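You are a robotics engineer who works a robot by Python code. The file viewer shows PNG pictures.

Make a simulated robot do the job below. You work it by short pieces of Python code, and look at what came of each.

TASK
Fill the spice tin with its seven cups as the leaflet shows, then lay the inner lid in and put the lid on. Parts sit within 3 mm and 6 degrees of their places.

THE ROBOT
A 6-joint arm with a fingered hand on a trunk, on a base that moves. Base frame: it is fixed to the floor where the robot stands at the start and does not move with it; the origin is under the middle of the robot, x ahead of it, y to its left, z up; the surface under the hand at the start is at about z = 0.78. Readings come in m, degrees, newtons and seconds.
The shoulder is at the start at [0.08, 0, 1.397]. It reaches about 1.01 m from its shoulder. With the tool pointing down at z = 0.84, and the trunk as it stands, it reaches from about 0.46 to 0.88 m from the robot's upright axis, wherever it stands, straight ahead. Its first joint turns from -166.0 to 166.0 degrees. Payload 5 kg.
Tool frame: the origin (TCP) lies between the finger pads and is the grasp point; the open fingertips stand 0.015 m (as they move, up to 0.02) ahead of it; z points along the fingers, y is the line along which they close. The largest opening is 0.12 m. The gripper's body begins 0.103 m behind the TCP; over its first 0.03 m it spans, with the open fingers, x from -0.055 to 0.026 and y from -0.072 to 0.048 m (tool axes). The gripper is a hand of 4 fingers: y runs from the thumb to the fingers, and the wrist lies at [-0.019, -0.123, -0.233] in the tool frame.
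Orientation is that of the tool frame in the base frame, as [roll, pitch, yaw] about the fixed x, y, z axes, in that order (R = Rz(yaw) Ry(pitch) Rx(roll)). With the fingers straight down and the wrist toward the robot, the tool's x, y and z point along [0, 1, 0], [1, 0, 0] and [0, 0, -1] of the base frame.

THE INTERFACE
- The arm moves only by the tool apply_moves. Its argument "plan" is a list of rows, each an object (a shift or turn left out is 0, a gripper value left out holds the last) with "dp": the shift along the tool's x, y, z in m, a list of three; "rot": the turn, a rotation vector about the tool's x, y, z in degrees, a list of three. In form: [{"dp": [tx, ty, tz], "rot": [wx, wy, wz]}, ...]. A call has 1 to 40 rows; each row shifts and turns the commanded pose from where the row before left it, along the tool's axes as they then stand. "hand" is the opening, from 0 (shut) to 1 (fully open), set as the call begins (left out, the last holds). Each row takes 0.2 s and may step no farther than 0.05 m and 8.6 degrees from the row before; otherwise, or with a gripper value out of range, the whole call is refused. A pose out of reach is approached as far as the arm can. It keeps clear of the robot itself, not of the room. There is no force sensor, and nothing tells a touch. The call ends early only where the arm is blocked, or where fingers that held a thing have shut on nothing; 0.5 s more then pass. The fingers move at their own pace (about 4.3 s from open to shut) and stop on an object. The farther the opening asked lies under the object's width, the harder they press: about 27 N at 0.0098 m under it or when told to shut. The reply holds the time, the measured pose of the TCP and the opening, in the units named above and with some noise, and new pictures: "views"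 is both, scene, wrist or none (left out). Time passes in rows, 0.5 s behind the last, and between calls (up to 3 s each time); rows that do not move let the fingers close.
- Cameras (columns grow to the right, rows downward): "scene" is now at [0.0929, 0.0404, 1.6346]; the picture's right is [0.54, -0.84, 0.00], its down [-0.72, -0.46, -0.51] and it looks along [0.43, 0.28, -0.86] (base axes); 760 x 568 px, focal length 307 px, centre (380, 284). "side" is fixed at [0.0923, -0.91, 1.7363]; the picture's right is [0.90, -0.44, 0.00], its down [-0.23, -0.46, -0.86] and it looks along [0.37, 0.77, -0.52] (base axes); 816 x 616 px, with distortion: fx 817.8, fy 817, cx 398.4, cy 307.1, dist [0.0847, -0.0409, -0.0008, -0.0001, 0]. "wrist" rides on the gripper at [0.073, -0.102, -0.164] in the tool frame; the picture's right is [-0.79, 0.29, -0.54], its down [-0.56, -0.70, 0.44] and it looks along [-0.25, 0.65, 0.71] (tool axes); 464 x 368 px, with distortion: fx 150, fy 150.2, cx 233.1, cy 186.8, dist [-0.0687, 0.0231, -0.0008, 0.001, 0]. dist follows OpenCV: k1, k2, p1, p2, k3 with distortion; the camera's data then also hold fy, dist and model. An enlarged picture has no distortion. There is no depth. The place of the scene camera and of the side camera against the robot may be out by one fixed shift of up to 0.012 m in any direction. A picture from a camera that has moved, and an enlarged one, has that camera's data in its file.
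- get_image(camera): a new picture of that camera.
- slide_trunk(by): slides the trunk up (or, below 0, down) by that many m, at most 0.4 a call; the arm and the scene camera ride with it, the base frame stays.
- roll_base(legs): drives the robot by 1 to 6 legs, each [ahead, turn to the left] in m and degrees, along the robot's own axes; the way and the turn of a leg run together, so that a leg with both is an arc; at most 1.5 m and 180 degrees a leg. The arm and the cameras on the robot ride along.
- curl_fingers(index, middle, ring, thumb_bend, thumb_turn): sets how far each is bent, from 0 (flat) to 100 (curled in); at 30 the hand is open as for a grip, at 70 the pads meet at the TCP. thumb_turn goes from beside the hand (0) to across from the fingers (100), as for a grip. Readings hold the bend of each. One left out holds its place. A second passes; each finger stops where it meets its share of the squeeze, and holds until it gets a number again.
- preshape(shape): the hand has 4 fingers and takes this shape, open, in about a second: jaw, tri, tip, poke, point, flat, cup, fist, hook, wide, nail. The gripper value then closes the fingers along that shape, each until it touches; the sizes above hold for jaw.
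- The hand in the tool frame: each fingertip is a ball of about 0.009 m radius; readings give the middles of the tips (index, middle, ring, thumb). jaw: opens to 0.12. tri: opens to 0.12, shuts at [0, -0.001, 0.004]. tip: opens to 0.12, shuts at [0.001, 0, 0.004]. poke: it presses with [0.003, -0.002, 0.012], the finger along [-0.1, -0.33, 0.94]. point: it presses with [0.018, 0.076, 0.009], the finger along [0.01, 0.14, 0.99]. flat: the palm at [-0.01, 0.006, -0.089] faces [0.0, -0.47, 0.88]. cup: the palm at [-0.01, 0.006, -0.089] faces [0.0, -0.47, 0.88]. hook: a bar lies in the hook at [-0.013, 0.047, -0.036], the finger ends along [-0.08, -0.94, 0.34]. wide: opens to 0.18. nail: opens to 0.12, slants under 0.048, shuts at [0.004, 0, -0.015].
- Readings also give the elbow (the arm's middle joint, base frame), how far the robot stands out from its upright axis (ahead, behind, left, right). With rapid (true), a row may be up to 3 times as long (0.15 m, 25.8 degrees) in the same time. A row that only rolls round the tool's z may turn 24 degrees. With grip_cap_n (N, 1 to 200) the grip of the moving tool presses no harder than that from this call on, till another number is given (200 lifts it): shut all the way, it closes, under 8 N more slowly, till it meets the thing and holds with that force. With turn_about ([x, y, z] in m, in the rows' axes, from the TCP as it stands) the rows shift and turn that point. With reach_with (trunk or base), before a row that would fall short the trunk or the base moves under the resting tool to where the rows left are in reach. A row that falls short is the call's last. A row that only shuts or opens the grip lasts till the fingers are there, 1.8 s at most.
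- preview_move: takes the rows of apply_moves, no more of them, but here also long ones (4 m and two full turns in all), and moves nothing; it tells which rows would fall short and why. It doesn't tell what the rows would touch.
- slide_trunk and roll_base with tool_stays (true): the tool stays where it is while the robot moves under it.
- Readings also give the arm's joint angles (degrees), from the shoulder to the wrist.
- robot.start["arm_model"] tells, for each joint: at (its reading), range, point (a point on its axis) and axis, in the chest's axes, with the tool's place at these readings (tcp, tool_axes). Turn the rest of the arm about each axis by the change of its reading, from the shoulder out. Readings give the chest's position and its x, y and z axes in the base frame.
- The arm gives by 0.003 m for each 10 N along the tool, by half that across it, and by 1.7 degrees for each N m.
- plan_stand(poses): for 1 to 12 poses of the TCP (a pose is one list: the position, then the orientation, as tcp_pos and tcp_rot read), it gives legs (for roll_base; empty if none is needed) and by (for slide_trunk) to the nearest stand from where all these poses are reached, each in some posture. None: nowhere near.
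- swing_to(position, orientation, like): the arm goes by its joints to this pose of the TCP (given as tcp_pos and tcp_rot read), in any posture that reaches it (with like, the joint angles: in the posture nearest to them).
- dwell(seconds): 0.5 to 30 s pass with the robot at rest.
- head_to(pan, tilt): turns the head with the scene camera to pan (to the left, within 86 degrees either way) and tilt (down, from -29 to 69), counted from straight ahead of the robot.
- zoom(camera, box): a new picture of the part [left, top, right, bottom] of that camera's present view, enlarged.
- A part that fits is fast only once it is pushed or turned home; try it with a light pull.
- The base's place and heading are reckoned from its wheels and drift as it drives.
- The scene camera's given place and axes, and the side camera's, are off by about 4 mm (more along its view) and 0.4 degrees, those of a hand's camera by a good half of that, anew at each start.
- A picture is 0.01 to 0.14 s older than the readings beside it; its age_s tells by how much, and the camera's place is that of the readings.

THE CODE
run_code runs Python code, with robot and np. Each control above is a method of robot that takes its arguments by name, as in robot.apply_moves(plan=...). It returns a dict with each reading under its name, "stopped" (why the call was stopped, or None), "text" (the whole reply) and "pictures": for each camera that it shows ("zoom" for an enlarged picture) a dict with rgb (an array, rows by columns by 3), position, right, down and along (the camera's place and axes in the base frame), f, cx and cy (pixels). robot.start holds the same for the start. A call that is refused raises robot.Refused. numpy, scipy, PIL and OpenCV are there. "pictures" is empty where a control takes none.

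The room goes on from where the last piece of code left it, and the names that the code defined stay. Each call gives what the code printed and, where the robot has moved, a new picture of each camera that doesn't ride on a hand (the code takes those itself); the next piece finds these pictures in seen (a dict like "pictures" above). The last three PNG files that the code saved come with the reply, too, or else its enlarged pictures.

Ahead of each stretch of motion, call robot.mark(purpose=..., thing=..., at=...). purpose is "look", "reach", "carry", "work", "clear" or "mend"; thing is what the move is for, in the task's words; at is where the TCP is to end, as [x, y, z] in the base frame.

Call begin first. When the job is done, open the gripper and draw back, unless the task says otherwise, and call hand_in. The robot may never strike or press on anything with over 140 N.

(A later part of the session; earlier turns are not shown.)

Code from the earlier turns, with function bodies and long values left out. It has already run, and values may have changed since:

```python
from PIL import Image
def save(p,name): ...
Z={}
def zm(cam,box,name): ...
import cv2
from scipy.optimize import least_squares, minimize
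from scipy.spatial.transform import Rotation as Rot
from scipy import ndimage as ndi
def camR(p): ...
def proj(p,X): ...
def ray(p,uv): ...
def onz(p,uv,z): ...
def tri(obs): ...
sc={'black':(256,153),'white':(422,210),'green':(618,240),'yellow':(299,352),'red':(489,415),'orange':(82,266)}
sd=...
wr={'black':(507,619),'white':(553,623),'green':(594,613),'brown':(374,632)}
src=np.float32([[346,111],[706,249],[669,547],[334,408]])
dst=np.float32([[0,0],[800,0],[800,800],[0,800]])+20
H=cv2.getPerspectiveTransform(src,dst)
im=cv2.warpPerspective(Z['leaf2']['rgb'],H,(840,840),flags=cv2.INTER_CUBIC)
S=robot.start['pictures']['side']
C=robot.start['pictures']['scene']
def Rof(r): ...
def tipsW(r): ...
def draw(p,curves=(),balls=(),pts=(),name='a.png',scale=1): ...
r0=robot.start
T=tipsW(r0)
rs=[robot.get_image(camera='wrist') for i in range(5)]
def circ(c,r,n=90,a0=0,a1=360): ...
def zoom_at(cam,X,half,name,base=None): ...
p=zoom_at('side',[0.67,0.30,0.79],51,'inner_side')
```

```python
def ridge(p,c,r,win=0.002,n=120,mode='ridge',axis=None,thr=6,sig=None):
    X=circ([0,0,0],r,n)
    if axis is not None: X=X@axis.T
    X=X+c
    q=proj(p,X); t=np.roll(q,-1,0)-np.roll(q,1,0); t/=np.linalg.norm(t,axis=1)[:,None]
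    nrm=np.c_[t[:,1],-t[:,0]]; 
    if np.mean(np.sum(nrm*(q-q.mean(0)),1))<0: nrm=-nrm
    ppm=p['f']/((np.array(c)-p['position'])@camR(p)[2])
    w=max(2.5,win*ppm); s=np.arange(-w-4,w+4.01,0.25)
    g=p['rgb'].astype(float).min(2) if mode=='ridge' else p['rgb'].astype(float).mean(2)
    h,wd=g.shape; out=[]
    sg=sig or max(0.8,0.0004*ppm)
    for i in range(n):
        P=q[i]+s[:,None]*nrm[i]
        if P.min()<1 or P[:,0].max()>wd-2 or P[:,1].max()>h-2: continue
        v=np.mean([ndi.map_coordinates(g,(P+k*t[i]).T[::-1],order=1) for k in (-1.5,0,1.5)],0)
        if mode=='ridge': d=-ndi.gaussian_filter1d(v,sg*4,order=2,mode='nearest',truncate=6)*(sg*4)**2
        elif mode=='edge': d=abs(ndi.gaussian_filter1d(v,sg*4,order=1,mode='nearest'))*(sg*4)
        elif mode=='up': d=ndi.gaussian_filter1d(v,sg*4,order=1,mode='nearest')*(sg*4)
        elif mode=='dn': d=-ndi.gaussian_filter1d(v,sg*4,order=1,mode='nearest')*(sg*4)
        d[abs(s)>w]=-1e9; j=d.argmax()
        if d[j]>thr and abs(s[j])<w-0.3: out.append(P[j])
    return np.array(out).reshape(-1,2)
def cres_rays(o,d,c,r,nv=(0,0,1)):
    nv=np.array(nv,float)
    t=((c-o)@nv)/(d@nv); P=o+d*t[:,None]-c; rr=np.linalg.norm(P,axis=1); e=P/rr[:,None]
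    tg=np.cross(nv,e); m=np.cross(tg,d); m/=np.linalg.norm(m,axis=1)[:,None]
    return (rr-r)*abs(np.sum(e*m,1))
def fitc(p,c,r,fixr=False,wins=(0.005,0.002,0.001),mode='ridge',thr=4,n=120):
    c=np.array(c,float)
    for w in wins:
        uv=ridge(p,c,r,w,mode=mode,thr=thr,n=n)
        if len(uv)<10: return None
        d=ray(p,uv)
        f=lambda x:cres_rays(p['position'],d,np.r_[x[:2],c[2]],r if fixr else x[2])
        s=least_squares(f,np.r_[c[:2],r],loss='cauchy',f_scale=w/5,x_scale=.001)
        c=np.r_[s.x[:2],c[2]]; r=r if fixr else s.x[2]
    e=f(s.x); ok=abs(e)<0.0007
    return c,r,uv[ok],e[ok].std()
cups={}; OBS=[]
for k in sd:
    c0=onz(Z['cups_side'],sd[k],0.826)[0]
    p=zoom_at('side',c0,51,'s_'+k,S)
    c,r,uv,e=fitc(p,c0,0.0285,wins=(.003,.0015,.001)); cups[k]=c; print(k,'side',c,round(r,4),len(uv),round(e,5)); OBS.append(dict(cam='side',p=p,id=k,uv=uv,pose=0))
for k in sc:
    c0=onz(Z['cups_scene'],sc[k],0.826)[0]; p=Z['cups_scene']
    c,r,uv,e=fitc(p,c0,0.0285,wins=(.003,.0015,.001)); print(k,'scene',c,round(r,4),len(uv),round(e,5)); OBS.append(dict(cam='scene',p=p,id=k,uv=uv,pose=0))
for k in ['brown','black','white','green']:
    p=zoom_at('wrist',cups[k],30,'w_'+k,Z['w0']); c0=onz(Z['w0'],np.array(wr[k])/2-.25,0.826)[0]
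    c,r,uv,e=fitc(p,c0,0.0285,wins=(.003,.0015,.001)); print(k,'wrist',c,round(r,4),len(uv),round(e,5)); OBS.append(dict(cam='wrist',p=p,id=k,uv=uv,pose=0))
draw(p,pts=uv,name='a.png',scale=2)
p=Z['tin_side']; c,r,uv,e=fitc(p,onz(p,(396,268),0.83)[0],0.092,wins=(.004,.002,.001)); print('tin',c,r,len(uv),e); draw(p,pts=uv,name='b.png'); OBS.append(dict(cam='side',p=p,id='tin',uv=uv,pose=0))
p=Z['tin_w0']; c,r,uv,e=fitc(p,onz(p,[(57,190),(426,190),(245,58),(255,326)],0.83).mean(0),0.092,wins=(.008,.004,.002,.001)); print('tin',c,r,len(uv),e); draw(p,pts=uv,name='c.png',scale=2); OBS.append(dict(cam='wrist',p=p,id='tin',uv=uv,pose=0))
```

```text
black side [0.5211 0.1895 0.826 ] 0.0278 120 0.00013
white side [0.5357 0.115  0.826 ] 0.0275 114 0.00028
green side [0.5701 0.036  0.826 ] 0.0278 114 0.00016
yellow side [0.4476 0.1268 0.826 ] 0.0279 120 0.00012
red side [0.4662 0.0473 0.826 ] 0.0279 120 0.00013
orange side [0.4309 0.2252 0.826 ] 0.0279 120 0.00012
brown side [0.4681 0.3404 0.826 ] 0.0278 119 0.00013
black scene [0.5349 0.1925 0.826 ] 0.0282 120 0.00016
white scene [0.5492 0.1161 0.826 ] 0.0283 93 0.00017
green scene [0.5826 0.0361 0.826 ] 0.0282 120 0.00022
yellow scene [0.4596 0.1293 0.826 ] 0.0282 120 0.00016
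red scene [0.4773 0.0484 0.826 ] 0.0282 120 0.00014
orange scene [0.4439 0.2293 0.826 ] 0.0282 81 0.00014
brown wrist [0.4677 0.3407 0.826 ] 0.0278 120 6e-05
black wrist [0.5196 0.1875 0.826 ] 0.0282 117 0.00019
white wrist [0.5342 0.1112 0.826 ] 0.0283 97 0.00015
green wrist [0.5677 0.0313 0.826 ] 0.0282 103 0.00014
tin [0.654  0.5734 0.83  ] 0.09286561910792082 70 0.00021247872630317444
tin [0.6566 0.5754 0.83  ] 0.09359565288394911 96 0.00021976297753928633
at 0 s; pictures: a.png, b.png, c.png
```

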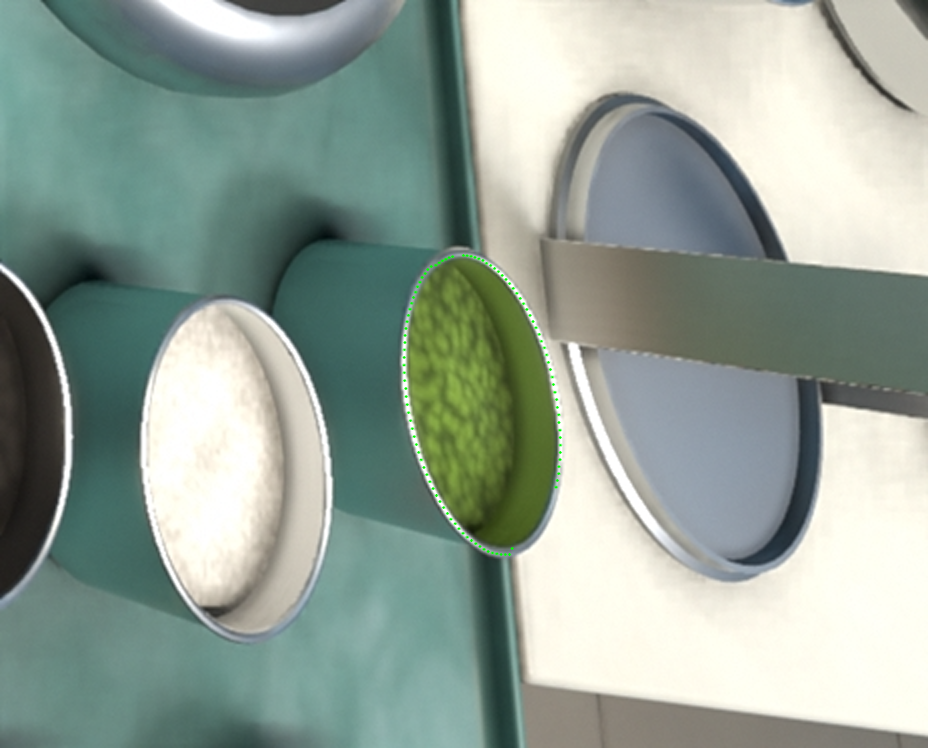

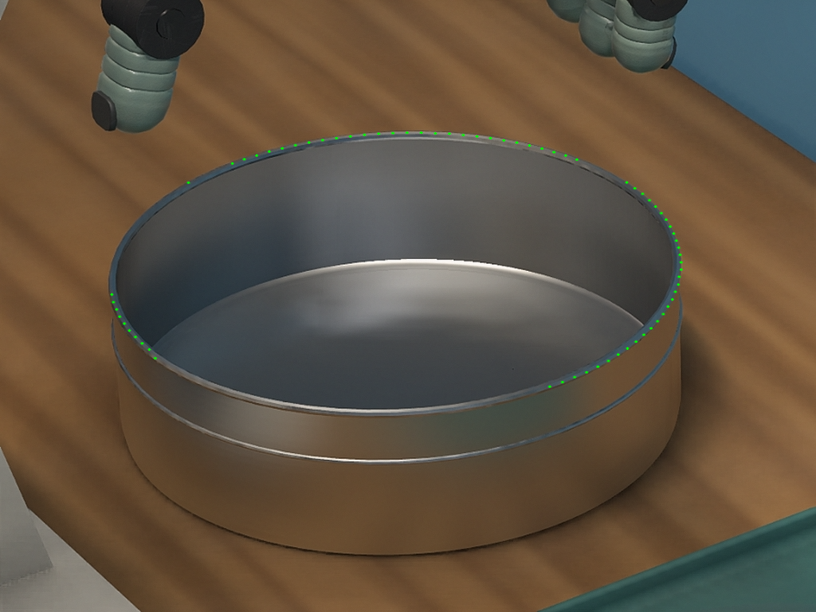

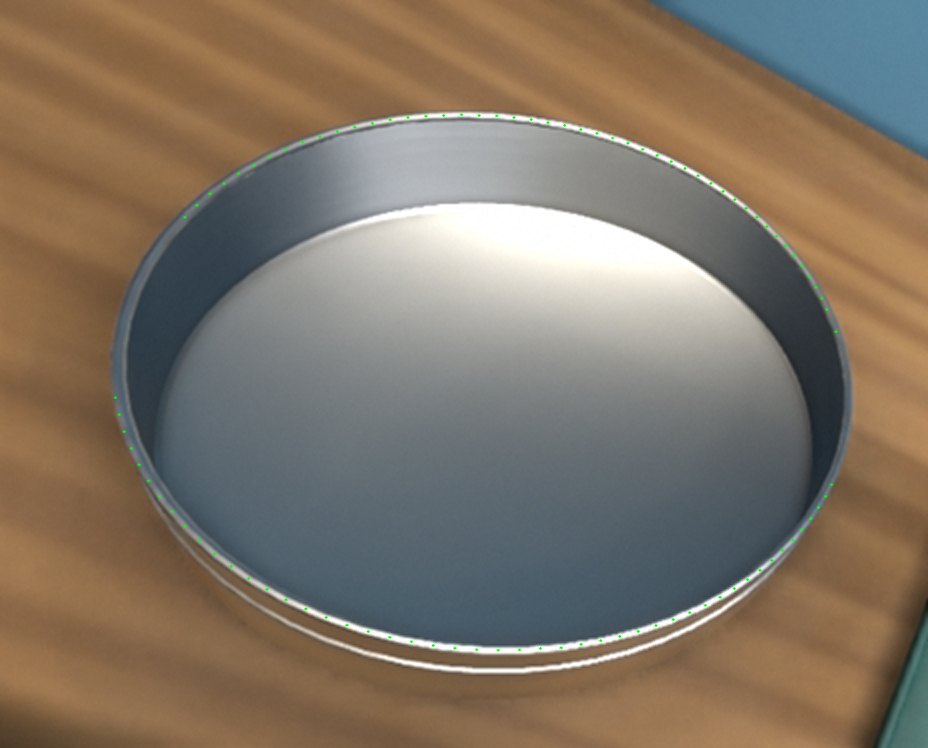

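```python
OBS=[o for o in OBS if not(o['cam']=='side' and o['id']=='tin')]
OBS.append(dict(cam='side',p=Z['tin_side'],id='tin',pose=0,uv=np.array([(113,283),(679,262),(410,135),(380,412),(300,405.5),(460,406),(540,386),(200,378),(150,347),(300,145),(520,145),(600,174),(200,181),(140,225),(650,208),(650,322)]*3,float)))
PT=[]  # known world points seen in a picture
for i,uv in zip([0,1,2,3],[(537,331),(576,367),(608,381),(101,437)]): PT.append(dict(cam='side',p=Z['hand_side'],X=T[i],uv=uv,pose=0,s=.0015))
for i,uv in zip([0,1,2],[(439,393),(489,417),(539,429)]): PT.append(dict(cam='scene',p=Z['hand_scene'],X=T[i],uv=uv,pose=0,s=.0015))
for i,uv in zip([0,1,3],[(487,119),(539,157),(336,620)]): PT.append(dict(cam='wrist',p=Z['hand_w'],X=T[i],uv=np.array(uv)/2-.25,pose=0,s=.001 if i<3 else .002))
CAL={'side':np.zeros(6),'scene':np.zeros(6),'wrist':np.zeros(6)}
def corr(p,cam,cal=None,dp=None):
    x=(cal or CAL)[cam]; R=camR(p); q=dict(p)
    q['position']=p['position']+x[:3]@R
    R2=Rot.from_rotvec(x[3:]).as_matrix().T@R
    if dp is not None:
        q['position']=q['position']+dp[:3]; R2=R2@Rot.from_rotvec(dp[3:]).as_matrix().T
    q['right'],q['down'],q['along']=R2
    return q
names=list(cups)
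def bundle(verbose=True):
    poses=sorted({o['pose'] for o in OBS+PT})
    def unpack(x):
        cal={'side':x[0:6],'scene':x[6:12],'wrist':x[12:18]}
        G={k:(np.r_[x[24+2*i:26+2*i],x[18]],x[19]) for i,k in enumerate(names)}; G['tin']=(x[20:23],x[23])
        dp={k:x[38+6*i:44+6*i] for i,k in enumerate(poses)}
        return cal,G,dp
    def f(x,parts=False):
        cal,G,dp=unpack(x); res=[]
        for o in OBS:
            q=corr(o['p'],o['cam'],cal,dp[o['pose']] if o['cam']=='wrist' else None); uv=o['uv'][::3]
            res.append(cres_rays(q['position'],ray(q,uv),*G[o['id']])/0.0006)
        for o in PT:
            q=corr(o['p'],o['cam'],cal); d=ray(q,o['uv'])[0]; X=o['X']+(0 if o['cam']=='wrist' else dp[o['pose']][:3])
            res.append(np.cross(X-q['position'],d)/o['s'])
        if parts: return res
        res+= [cal['side']/np.r_[.007,.007,.009,[np.radians(.4)]*3],cal['scene']/np.r_[.007,.007,.009,[np.radians(.4)]*3],cal['wrist']/np.r_[.002,.002,.004,[np.radians(.25)]*3]]
        res+= [v/np.r_[[.0005]*3,[np.radians(.08)]*3] for v in dp.values()]
        return np.concatenate(res)
    x0=np.r_[CAL['side'],CAL['scene'],CAL['wrist'],0.826,0.028,0.655,0.574,0.83,0.093,np.concatenate([cups[k][:2] for k in names]),np.zeros(6*len(poses))]
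    s=least_squares(f,x0,x_scale=.001,loss='soft_l1')
    cal,G,dp=unpack(s.x); CAL.update(cal); sd_=np.sqrt(np.diag(np.linalg.inv(s.jac.T@s.jac)))
    if verbose:
        for i,k in enumerate(cal): print(k,cal[k][:3]*1000,np.degrees(cal[k][3:]),'+-',sd_[6*i:6*i+3]*1000)
        for k in G: print(k,G[k])
        print('sd',sd_[18:28]*1000); print('dp',{k:(v[:3]*1000,np.degrees(v[3:])) for k,v in dp.items()})
        print('rms',np.round([np.sqrt(np.mean(r**2)) for r in f(s.x,True)],2))
    return G
G=bundle()
def hfit(p,c,uv,r=None):
    d=ray(p,uv)
    s=least_squares(lambda x:cres_rays(p['position'],d,np.r_[c[:2],x[0]],r or x[1]),[c[2]-.03,0.03 if r else .09],x_scale=.001); return s.x,c[2]-s.x[0],np.round(s.fun*1000,1)
q=corr(Z['tin_side'],'side')
print('bead',hfit(q,G['tin'][0],[(380,461),(200,428),(560,430),(112,335),(682,315)]))
print('bottom',hfit(q,G['tin'][0],[(385,555),(250,537),(550,527),(170,502),(640,473)],0.0925))
print('floor',hfit(q,G['tin'][0],[(420,260),(300,272),(540,273),(200,310),(630,316)],0.0915))
q=corr(Z['cs1'],'side')
print('cup bottom',hfit(q,G['red'][0],[(378,600),(320,588),(440,586)],0.028))
print('cup bottom',hfit(q,G['white'][0],[(508,377),(450,365),(570,364)],0.028))
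print('spice',hfit(q,G['white'][0],[(508,180)],0.027))
for k,w in (('red',479.5-277.5),('white',606-413)): print('dia',w/q['f']*((G[k][0]-[0,0,.02]-q['position'])@q['along']))
print('rim dia',(481-270)/q['f']*((G['red'][0]-q['position'])@q['along']))
```

```text
side [-1.8169  4.3079  3.6926] [0.2973 0.1918 0.1954] +- [4.3341 2.6762 7.7699]
scene [2.1413 0.7727 4.2805] [-0.4064 -0.2768 -0.1585] +- [3.5511 3.8577 4.3605]
wrist [ 1.8314 -3.3858  4.1385] [-0.0706 -0.0869 -0.0571] +- [0.8774 1.0464 1.4285]
black (array([0.5246, 0.1903, 0.8296]), np.float64(0.02778353211932528))
white (array([0.5389, 0.1152, 0.8296]), np.float64(0.02778353211932528))
green (array([0.5723, 0.0362, 0.8296]), np.float64(0.02778353211932528))
yellow (array([0.4509, 0.1276, 0.8296]), np.float64(0.02778353211932528))
red (array([0.4688, 0.0479, 0.8296]), np.float64(0.02778353211932528))
orange (array([0.4349, 0.2263, 0.8296]), np.float64(0.02778353211932528))
brown (array([0.4729, 0.3417, 0.8296]), np.float64(0.02778353211932528))
tin (array([0.6586, 0.5733, 0.8353]), np.float64(0.09185598936731958))
sd [1.3655 0.14   1.1998 1.37   1.4342 0.5264 1.1904 1.2885 1.2889 1.5796]
dp {0: (array([0.0004, 0.0039, 0.0338]), array([-0.0025, -0.0209,  0.0162]))}
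rms [0.24 0.64 0.28 0.21 0.21 0.2  0.24 0.25 0.34 0.35 0.26 0.22 0.21 0.5  0.29 0.31 0.24 0.4  0.82 0.67 0.38 0.19 0.24 0.25 0.39 0.15 0.6  0.6  0.51]
bead (array([0.8182, 0.0934]), np.float64(0.017085710233366913), array([-0. , -0.2,  0.2, -0.1,  0.1]))
bottom (array([0.7828, 0.03  ]), np.float64(0.0524276910994409), array([ 0.2,  0.1,  0. ,  0.6, -0.9]))
floor (array([0.7865, 0.03  ]), np.float64(0.04876066480108099), array([-0.3,  0.3,  0.3,  0.2, -0.6]))
cup bottom (array([0.743, 0.03 ]), np.float64(0.08665578594328205), array([-4.7,  3.4,  1.8]))
cup bottom (array([0.7471, 0.03  ]), np.float64(0.08252758807203675), array([-4.9,  3.1,  2.4]))
spice (array([0.8601, 0.03  ]), np.float64(-0.030404513181108928), array([0.]))
dia 0.05542075614734603
dia 0.056023752378267344
rim dia 0.05745151377844215
at 0 s; pictures: none, as the robot has not moved
```

```python
def hfit(p,c,uv,r,h0):
    d=ray(p,uv)
    s=least_squares(lambda x:cres_rays(p['position'],d,np.r_[c[:2],c[2]-h0-x[0]*.001],r)*1000,[0.0],method='lm'); return round(h0+s.x[0]*.001,4),np.round(s.fun,1)
q=corr(Z['cs1'],'side')
print('cup bottom',hfit(q,G['red'][0],[(378,600),(320,588),(440,586)],0.028,.04))
print('cup bottom',hfit(q,G['white'][0],[(508,377),(450,365),(570,364)],0.028,.04))
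print('spice',hfit(q,G['white'][0],[(508,180)],0.027,.012))
a=zoom_at('scene',[0.73,0.115,0.80],47,'lid_scene'); b=zoom_at('scene',[0.68,0.30,0.79],47,'inner_scene'); c=zoom_at('wrist',[0.67,0.30,0.79],45,'inner_w')
```

```text
cup bottom (np.float64(0.0405), array([-0.1, -0.4,  0.5]))
cup bottom (np.float64(0.0409), array([-0.2, -0.2,  0.5]))
spice (np.float64(0.0127), array([0.]))
at 0 s; pictures: lid_scene.png, inner_scene.png, inner_w.png
```

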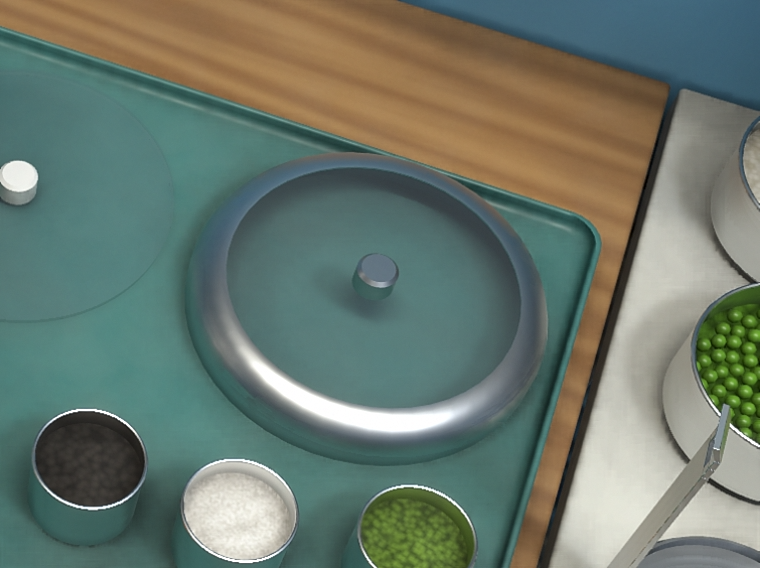

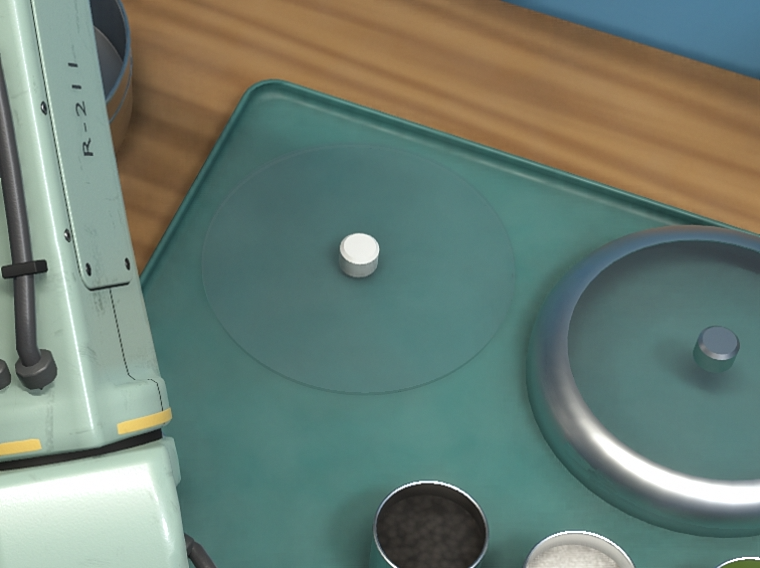

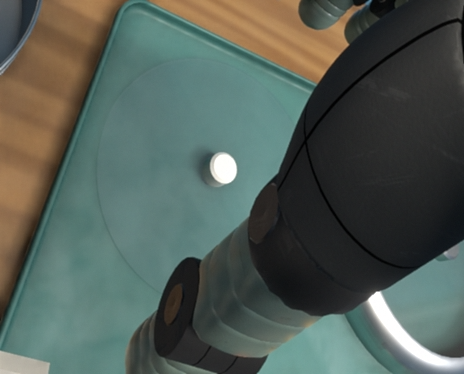

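```python
ls,lc=corr(Z['lid_side'],'side'),corr(Z['lid_scene'],'scene')
is_,ic,iw=corr(Z['inner_side'],'side'),corr(Z['inner_scene'],'scene'),corr(Z['inner_w'],'wrist')
KL,e=tri([(ls,(367.5,255)),(lc,(377,268))]); print('lid knob top',KL,e)
KI,e=tri([(is_,(394,258.5)),(ic,(359.7,246.5)),(iw,(224.5,167))]); print('inner knob top',KI,e)
dep=lambda p,X:(X-p['position'])@p['along']/p['f']
print('knob dia',73*dep(ls,KL),66*dep(is_,KI))
print('knob h',hfit(ls,KL,[(367,313)],.011,.015),hfit(is_,KI,[(394,311)],.011,.015))
def rh(c,obs,r0,h0):
    s=least_squares(lambda x:np.concatenate([cres_rays(p['position'],ray(p,uv),np.r_[c[:2]+x[2:]*.001,c[2]-x[0]*.001],x[1]*.001) for p,uv in obs])*1000,[h0*1000,r0*1000,0,0],method='lm'); return s.x,np.round(s.fun,1)
print('window',rh(KL,[(ls,[(112,285),(624,305),(360,143),(350,453)]),(lc,[(228,265),(521,305),(355,167),(390,408)])],.077,.015))
print('lid bottom',rh(KL,[(ls,[(51,365),(680,372),(340,566),(600,500),(150,512)]),(lc,[(380,464),(186,305),(500,420),(250,413)])],.095,.04))
print('inner',rh(KI,[(is_,[(130,305),(660,305),(390,154),(400,452)]),(ic,[(202,258),(516,275),(350,145),(365,393)])],.088,.017))
Cc=corr(C,'scene'); Sc=corr(S,'side')
la=corr(Z['leaf_all'],'scene'); cs=corr(Z['cups_scene'],'scene')
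A=onz(la,[(98,379)],.783)[0]; B=onz(cs,[(380,548)],.783)[0]; print('front edge',A,B,np.degrees(np.arctan2(B[0]-A[0],A[1]-B[1])))
A=onz(la,[(440,12)],.783)[0]; B=onz(lc,[(665,83)],.783)[0]; print('back edge',A,B,np.degrees(np.arctan2(B[0]-A[0],A[1]-B[1])))
LTR=tri([(Sc,(279,241)),(corr(Z['w0'],'wrist'),(182.3,277))]); LTL=tri([(Sc,(189,173)),(la,(119,29))]); LBR=tri([(Sc,(220,379)),(la,(562,549))]); print(LTR,LTL,LBR)
LTR,LTL,LBR=LTR[0],LTL[0],LBR[0]
print('tiffin posts',tri([(Sc,(514,452)),(lc,(723,410))]), tri([(Sc,(460,407)),(Cc,(571,306))]))
AM=robot.start['arm_model']; Q0=np.array(AM['at']); AP=np.array(AM['point']); AX=np.array(AM['axis']); RG=np.array(AM['range'])
def fk(q):
    R=np.eye(3); t=np.zeros(3); pts=[]
    for i in range(7):
        pts.append(R@AP[i]+t)
        if i==2: continue
        Ri=Rot.from_rotvec(AX[i]/np.linalg.norm(AX[i])*np.radians(q[i]-Q0[i])).as_matrix()
        t=t+R@(AP[i]-Ri@AP[i]); R=R@Ri
    return R@np.array(AM['tcp'])+t, R@np.array(AM['tool_axes']).T, np.array(pts)
print(fk(np.zeros(7)))
```

```text
lid knob top [0.7085 0.1201 0.8263] [np.float64(0.00030614015064858724), np.float64(0.0003061401506483701)]
inner knob top [0.6756 0.3183 0.8036] [np.float64(0.0004196666799520927), np.float64(0.0003494130492931622), np.float64(0.00015168299534447838)]
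knob dia 0.02212483490253068 0.022077939411325635
knob h (np.float64(0.0133), array([-0.])) (np.float64(0.0133), array([-0.]))
window (array([12.8304, 77.403 , -0.1457, -1.2648]), array([ 0.2,  0.4, -0.1, -0.3, -0.1, -0.2, -0.1,  0.1]))
lid bottom (array([39.6235, 95.5554,  0.0985, -0.361 ]), array([ 0.4,  1.2,  0.7, -1.5,  1.9,  0.6, -0.4, -1. , -1.5]))
inner (array([14.7021, 88.4563, -0.2531, -0.8594]), array([ 0.1,  0.8, -0.2, -0.9,  0.7,  0.3, -1.2, -0.3]))
front edge [0.265  0.8726 0.783 ] [0.4108 0.0604 0.783 ] 10.17283688715579
back edge [0.8054 0.9463 0.783 ] [0.9547 0.038  0.783 ] 9.333403145262261
(array([0.5045, 0.4424, 1.0454]), [np.float64(0.00025303110796534475), np.float64(0.00025303110796536465)]) (array([0.4379, 0.8543, 1.0469]), [np.float64(0.0006943742619463718), np.float64(0.0006943742619461389)]) (array([0.3544, 0.4173, 0.7891]), [np.float64(0.000318030180278503), np.float64(0.0003180301802783638)])
tiffin posts (array([ 0.7178, -0.0619,  0.8345]), [np.float64(0.00103744577251862), np.float64(0.0010374457725184215)]) (array([ 0.562 , -0.1435,  1.0392]), [np.float64(0.0012836054573323922), np.float64(0.00128360545733249)])
(array([ 0.038 ,  0.0194, -1.0069]), array([[ 0.0002,  0.7987, -0.6018],
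       [ 1.    , -0.0001,  0.0002],
       [ 0.0001, -0.6018, -0.7987]]), array([[ 0.0799, -0.0002,  0.1051],
       [ 0.0799, -0.0002,  0.0001],
       [ 0.0799, -0.0002, -0.1221],
       [ 0.1186, -0.0001, -0.407 ],
       [ 0.0799, -0.0001, -0.5158],
       [ 0.0799, -0.0001, -0.7468],
       [ 0.08  , -0.    , -0.8168]]))
at 0 s; pictures: none, as the robot has not moved
```

```python
print('tiffin posts',tri([(Sc,(460,407)),(lc,(723,410))]), tri([(Sc,(514,452)),(Cc,(571,306))]))
TH=9.8
Wt=np.array(AM['tool_axes'])@(AP[5]-AM['tcp']); print('wrist in tool',Wt)
_,RZ,_=fk(np.zeros(7))
def Rz(a): a=np.radians(a); return np.array([[np.cos(a),-np.sin(a),0],[np.sin(a),np.cos(a),0],[0,0,1]])
def Ry(a): a=np.radians(a); return np.array([[np.cos(a),0,np.sin(a)],[0,1,0],[-np.sin(a),0,np.cos(a)]])
def Rx(a): a=np.radians(a); return np.array([[1,0,0],[0,np.cos(a),-np.sin(a)],[0,np.sin(a),np.cos(a)]])
RD=np.array([[0,1,0],[1,0,0],[0,0,-1.]])
def Rtool(psi,tilt=0,pitch=0):  # psi: azimuth of tool y (base); tilt>0 leans the wrist to tool +x
    return Rz(psi)@RD@Rx(pitch)@Ry(-tilt)
print(Rtool(0,20)@Wt)
L1=np.hypot(.0387,.4071); L2=np.hypot(.0387,.3398); a1=np.degrees(np.arctan2(.0387,.4071)); a2=np.degrees(np.arctan2(.0387,.3398))
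def ik(P,R,base=(0,0,0),zc=1.3974):
    B=Rz(base[2]); o=np.array([base[0],base[1],zc]); W=B.T@(P+R@Wt-o)-[.0799,0,0]; Rl=B.T@R
    az=np.degrees(np.arctan2(W[1],W[0])); h=np.hypot(W[0],W[1]); D=np.linalg.norm(W)
    if D>L1+L2-1e-4 or D<.15: return None
    q2=np.degrees(np.arctan2(h,-W[2])-np.arccos((L1**2+D*D-L2**2)/(2*L1*D)))-a1
    q4=180-np.degrees(np.arccos((L1**2+L2**2-D*D)/(2*L1*L2)))+a1+a2
    R3=Rz(az)@Ry(-q2-q4); M=R3.T@Rl@RZ.T
    b=np.degrees(np.arccos(np.clip(M[2,2],-1,1))); a=np.degrees(np.arctan2(M[1,2],M[0,2])); c=np.degrees(np.arctan2(M[2,1],-M[2,0]))
    return dict(q=np.array([-az,q2,0,q4,-a,-b,-c]),D=D,W=P+R@Wt,fa=B@R3@[0,0,1.])
print(ik(np.array(AM['tcp'])+[0,0,1.3974],np.array(AM['tool_axes']).T))
# leaflet as point cloud
e1=LTL-LTR; e2=LBR-LTR
LP=np.array([LTR+s*e1+t*e2 for s in np.linspace(0,1,43) for t in np.linspace(0,1,16)])
from scipy.spatial import cKDTree
LT=cKDTree(LP); CAMT=np.array([.073,-.102,-.164])
def clear(P,R,s):
    fa=s['W']+np.linspace(0,.34,35)[:,None]*s['fa']
    return LT.query(fa)[0].min(), LT.query(P+R@CAMT)[0]
TIN=G['tin'][0].copy(); PITCH=.059
ALPHA=dict(yellow=0,brown=60,orange=120,black=180,green=240,red=300)
def slot(k,tin=None):
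    t=TIN if tin is None else tin
    if k=='white': return t[:2].copy()
    a=np.radians(ALPHA[k]+TH); return t[:2]+PITCH*np.array([np.cos(a),np.sin(a)])
cand=dict(white=(90,0),brown=(132,22),orange=(47,-22),yellow=(78,10),red=(16,-15),green=(137,10),black=(90,-10))
for base,zc in [((0,0,0),1.2),((.06,0,0),1.25),((.06,.03,30),1.25),((.06,.08,40),1.28),((.05,.12,40),1.3),((.09,.05,40),1.3)]:
    print(base,zc)
    for k,(ps,ti) in cand.items():
        R=Rtool(ps+TH,ti); P=np.r_[slot(k),.822]-R@[0,0,.004]; s=ik(P,R,base,zc)
        print('  ',k,None if s is None else (np.round(s['q']),round(s['D'],3),np.round(clear(P,R,s),3)))
```

```text
tiffin posts (array([ 0.622 , -0.0469,  0.9523]), [np.float64(0.002067578564356303), np.float64(0.0020675785643563993)]) (array([ 0.6363, -0.1715,  0.95  ]), [np.float64(0.0015404980189689564), np.float64(0.0015404980189686894)])
wrist in tool [-0.0195 -0.1229 -0.233 ]
[-0.1229  0.0613  0.2256]
{'q': array([-44.9703,  32.234 ,   0.    ,  94.4603, -25.4098, -97.8074,  34.8872]), 'D': np.float64(0.5661642292211843), 'W': array([0.4658, 0.3855, 1.2457]), 'fa': array([-0.5673, -0.5667, -0.5975])}
(0, 0, 0) 1.2
   white None
   brown None
   orange (array([-39.,  65.,   0.,  28.,  32., -63., -17.]), np.float64(0.744), array([0.077, 0.082]))
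   yellow None
   red (array([-37.,  51.,   0.,  58.,   5., -70.,  16.]), np.float64(0.691), array([0.104, 0.106]))
   green None
   black None
(0.06, 0, 0) 1.25
   white (array([-39.,  64.,   0.,  25.,  33., -72., -66.]), np.float64(0.746), array([0.114, 0.115]))
   brown None
   orange (array([-42.,  50.,   0.,  49.,  29., -67., -11.]), np.float64(0.713), array([0.087, 0.082]))
   yellow (array([-40.,  62.,   0.,  29.,  24., -60., -58.]), np.float64(0.743), array([0.106, 0.133]))
   red (array([-40.,  41.,   0.,  69.,   3., -71.,  19.]), np.float64(0.659), array([0.107, 0.106]))
   green None
   black (array([-40.,  57.,   0.,  37.,  36., -83., -57.]), np.float64(0.732), array([0.106, 0.085]))
(0.06, 0.03, 30) 1.25
   white (array([ -4.,  53.,   0.,  48.,  33., -85., -64.]), np.float64(0.714), array([0.1  , 0.115]))
   brown None
   orange (array([ -7.,  43.,   0.,  63.,  30., -76., -12.]), np.float64(0.679), array([0.082, 0.082]))
   yellow (array([ -5.,  52.,   0.,  50.,  25., -72., -58.]), np.float64(0.71), array([0.093, 0.133]))
   red (array([ -4.,  35.,   0.,  79.,   7., -75.,  14.]), np.float64(0.627), array([0.103, 0.106]))
   green (array([  -1.,   56.,    0.,   41.,   38., -104., -112.]), np.float64(0.726), array([0.125, 0.19 ]))
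   black (array([ -5.,  49.,   0.,  55.,  37., -93., -56.]), np.float64(0.7), array([0.097, 0.085]))
(0.06, 0.08, 40) 1.28
   white (array([ 11.,  46.,   0.,  55.,  35., -88., -67.]), np.float64(0.698), array([0.087, 0.115]))
   brown (array([   9.,   62.,    0.,   22.,   43.,  -82., -124.]), np.float64(0.748), array([0.075, 0.199]))
   orange (array([  8.,  37.,   0.,  68.,  32., -78., -16.]), np.float64(0.662), array([0.071, 0.082]))
   yellow (array([ 10.,  46.,   0.,  57.,  27., -75., -62.]), np.float64(0.694), array([0.08 , 0.133]))
   red (array([ 12.,  31.,   0.,  82.,  11., -75.,   8.]), np.float64(0.614), array([0.096, 0.106]))
   green (array([  14.,   50.,    0.,   48.,   38., -107., -115.]), np.float64(0.713), array([0.11, 0.19]))
   black (array([ 10.,  43.,   0.,  61.,  38., -97., -60.]), np.float64(0.684), array([0.084, 0.085]))
(0.05, 0.12, 40) 1.3
   white (array([ 14.,  44.,   0.,  56.,  35., -89., -71.]), np.float64(0.696), array([0.075, 0.115]))
   brown (array([  12.,   58.,    0.,   27.,   42.,  -85., -126.]), np.float64(0.745), array([0.062, 0.199]))
   orange (array([ 12.,  35.,   0.,  69.,  34., -79., -20.]), np.float64(0.66), array([0.061, 0.082]))
   yellow (array([ 13.,  43.,   0.,  58.,  28., -76., -65.]), np.float64(0.691), array([0.07 , 0.133]))
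   red (array([ 16.,  28.,   0.,  82.,  13., -74.,   4.]), np.float64(0.614), array([0.089, 0.106]))
   green (array([  17.,   48.,    0.,   49.,   37., -108., -119.]), np.float64(0.713), array([0.097, 0.19 ]))
   black (array([ 14.,  41.,   0.,  62.,  38., -98., -63.]), np.float64(0.682), array([0.073, 0.085]))
(0.09, 0.05, 40) 1.3
   white (array([  7.,  44.,   0.,  57.,  34., -85., -65.]), np.float64(0.695), array([0.096, 0.115]))
   brown (array([   6.,   59.,    0.,   25.,   42.,  -80., -121.]), np.float64(0.746), array([0.087, 0.199]))
   orange (array([  4.,  35.,   0.,  68.,  31., -75., -14.]), np.float64(0.663), array([0.078, 0.082]))
   yellow (array([  6.,  43.,   0.,  58.,  25., -72., -59.]), np.float64(0.692), array([0.09 , 0.133]))
   red (array([  7.,  28.,   0.,  83.,   8., -72.,  12.]), np.float64(0.613), array([0.1  , 0.106]))
   green (array([  10.,   47.,    0.,   51.,   38., -105., -113.]), np.float64(0.708), array([0.121, 0.19 ]))
   black (array([  6.,  41.,   0.,  62.,  37., -93., -58.]), np.float64(0.682), array([0.093, 0.085]))
at 0 s; pictures: none, as the robot has not moved
```

```python
p=zm('side',[140,110,400,370],'arm_side')
_,_,pts=fk(Q0); pts=pts+[0,0,1.3974]
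fa=pts[5]-np.linspace(0,.34,6)[:,None]*AX[4]
draw(corr(p,'side'),balls=[(x,.04) for x in fa]+[(Z['w0']['position'],.02)],name='a.png')
p=zm('scene',[270,125,420,275],'arm_scene')
draw(corr(p,'scene'),balls=[(x,.04) for x in fa]+[(Z['w0']['position'],.02)],name='b.png')
def pose6(P,R): return [float(v) for v in np.r_[P,Rot.from_matrix(R).as_euler('xyz',degrees=True)]]
ps_=[pose6(np.r_[slot(k),.826],Rtool(ps+TH,ti)) for k,(ps,ti) in cand.items()]
print(robot.plan_stand(poses=ps_)['text'])
print(robot.plan_stand(poses=[pose6(np.r_[slot('brown'),.826],Rtool(150,0))])['text'])
```

```text
legs: [[0.0, 26.6], [0.1677, 0.0], [0.0, -11.6]]
by: -0.1
legs: None
by: None
at 0 s; pictures: scene, side, a.png, arm_scene.png, b.png
```

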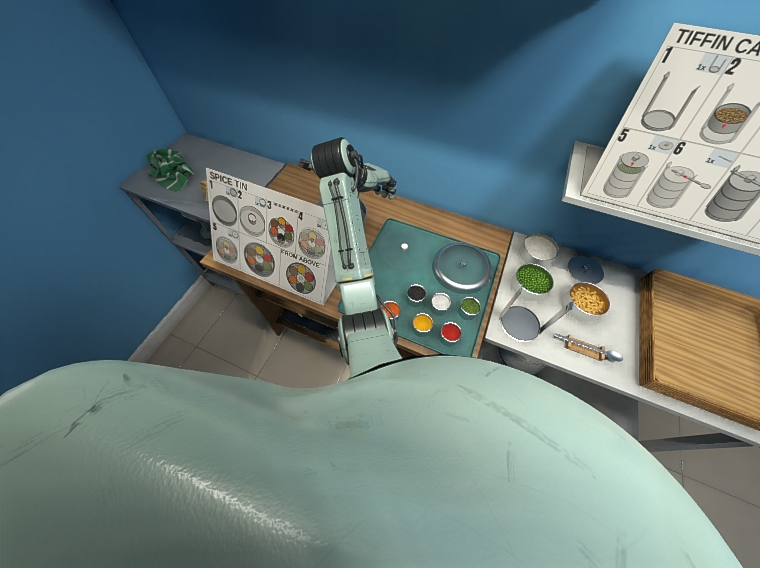

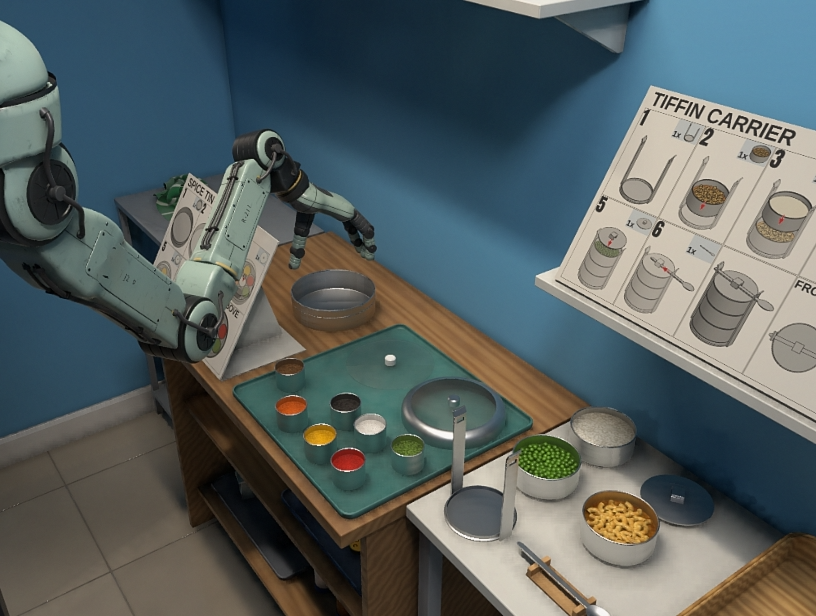

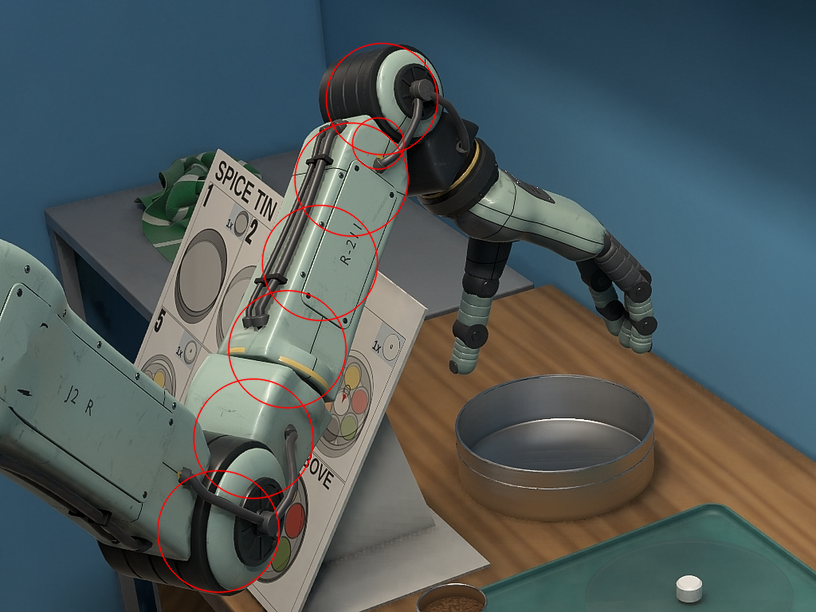

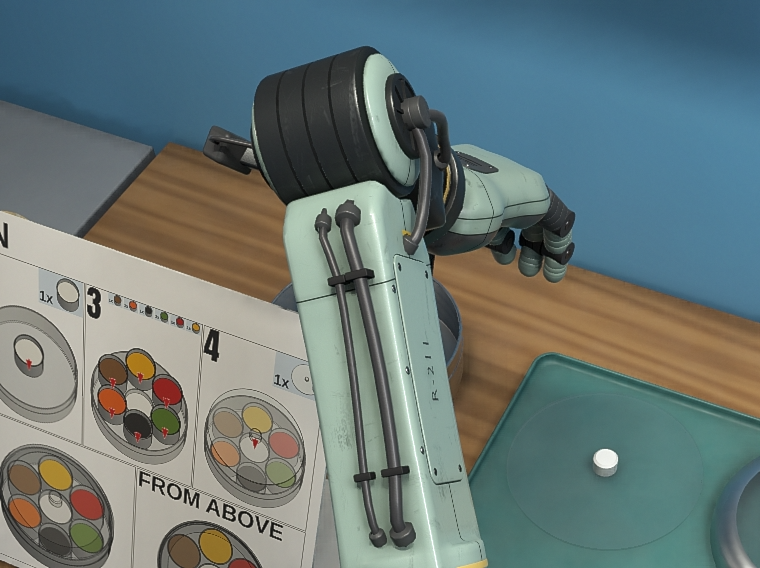

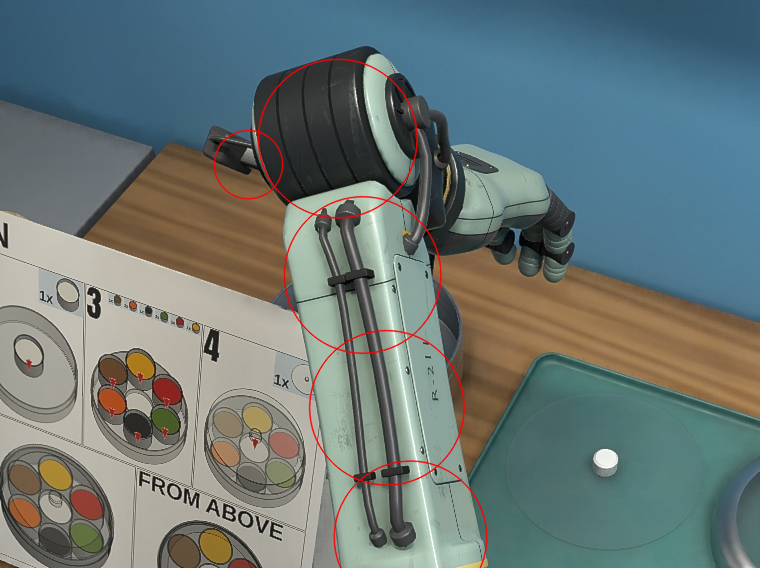

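```python
def legs2pose(legs):
    x=y=h=0
    for a,t in legs:
        if abs(t)<1e-6: x+=a*np.cos(np.radians(h)); y+=a*np.sin(np.radians(h))
        else:
            r=a/np.radians(t); x+=r*(np.sin(np.radians(h+t))-np.sin(np.radians(h))); y-=r*(np.cos(np.radians(h+t))-np.cos(np.radians(h)))
        h+=t
    return np.array([x,y,h])
U=np.array([np.cos(np.radians(TH)),np.sin(np.radians(TH)),0]); V=np.array([-U[1],U[0],0])
for u in [.95,1.0,1.03,1.06,1.09,1.12,1.15,1.2,1.3,1.5]:
    r=robot.plan_stand(poses=[pose6(U*u+V*.1+[0,0,.9],Rtool(TH,0))])
    b=None if r['legs'] is None else legs2pose(r['legs'])
    print(u,r['legs'],r['by'],None if b is None else (round(b[:2]@U[:2],3),round(b[:2]@V[:2],3),b[2]))
for ps,ti in [(132,10),(132,0),(120,0),(100,0)]:
    r=robot.plan_stand(poses=[pose6(np.r_[slot('brown'),.826],Rtool(ps+TH,ti))]); b=None if r['legs'] is None else legs2pose(r['legs'])
    print(ps,ti,r['legs'],r['by'],None if b is None else (round(b[:2]@U[:2],3),round(b[:2]@V[:2],3),b[2]))
for nm,uv,z in [('white table corner',(407,507),.78),('white table front',(500,612),.78),('wood corner',(340,538),.783),('cab foot',(193,527),0)]:
    X=onz(Sc,uv,z)[0]; print(nm,X,X@U,X@V)
X=tri([(Sc,(407,507)),(Cc,(485,338))]); print(X,X[0]@U,X[0]@V)
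```

```text
0.95 [[0.0, 26.6], [0.1677, 0.0], [0.0, -26.6]] -0.2 (np.float64(0.161), np.float64(0.048), np.float64(0.0))
1.0 [[0.0, 26.6], [0.1677, 0.0], [0.0, -26.6]] -0.2 (np.float64(0.161), np.float64(0.048), np.float64(0.0))
1.03 [[0.0, 26.6], [0.1677, 0.0], [0.0, -26.6]] -0.2 (np.float64(0.161), np.float64(0.048), np.float64(0.0))
1.06 [[0.0, 26.6], [0.1677, 0.0], [0.0, -26.6]] -0.2 (np.float64(0.161), np.float64(0.048), np.float64(0.0))
1.09 None None None
1.12 None None None
1.15 None None None
1.2 None None None
1.3 None None None
1.5 None None None
132 10 [[0.0, 71.6], [0.2372, 0.0], [0.0, -71.6]] -0.2 (np.float64(0.112), np.float64(0.209), np.float64(0.0))
132 0 None None None
120 0 [[0.0, 78.7], [0.3824, 0.0], [0.0, -78.7]] -0.1 (np.float64(0.138), np.float64(0.357), np.float64(0.0))
100 0 [[0.0, 76.0], [0.3092, 0.0], [0.0, -76.0]] -0.2 (np.float64(0.125), np.float64(0.283), np.float64(0.0))
white table corner [ 0.5302 -0.0458  0.78  ] 0.5146458208359912 -0.13533497165175307
white table front [ 0.5559 -0.2811  0.78  ] 0.4999435010820676 -0.37156721665871234
wood corner [ 0.4077 -0.0612  0.783 ] 0.3913228450532197 -0.1296513329633428
cab foot [0.3142 0.8639 0.    ] 0.4566739825648478 0.7977647064168853
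(array([ 0.531 , -0.0428,  0.7763]), [np.float64(0.000810813553747127), np.float64(0.0008108135537471271)]) 0.5159558155893836 -0.1325315072995983
at 0 s; pictures: scene, side
```

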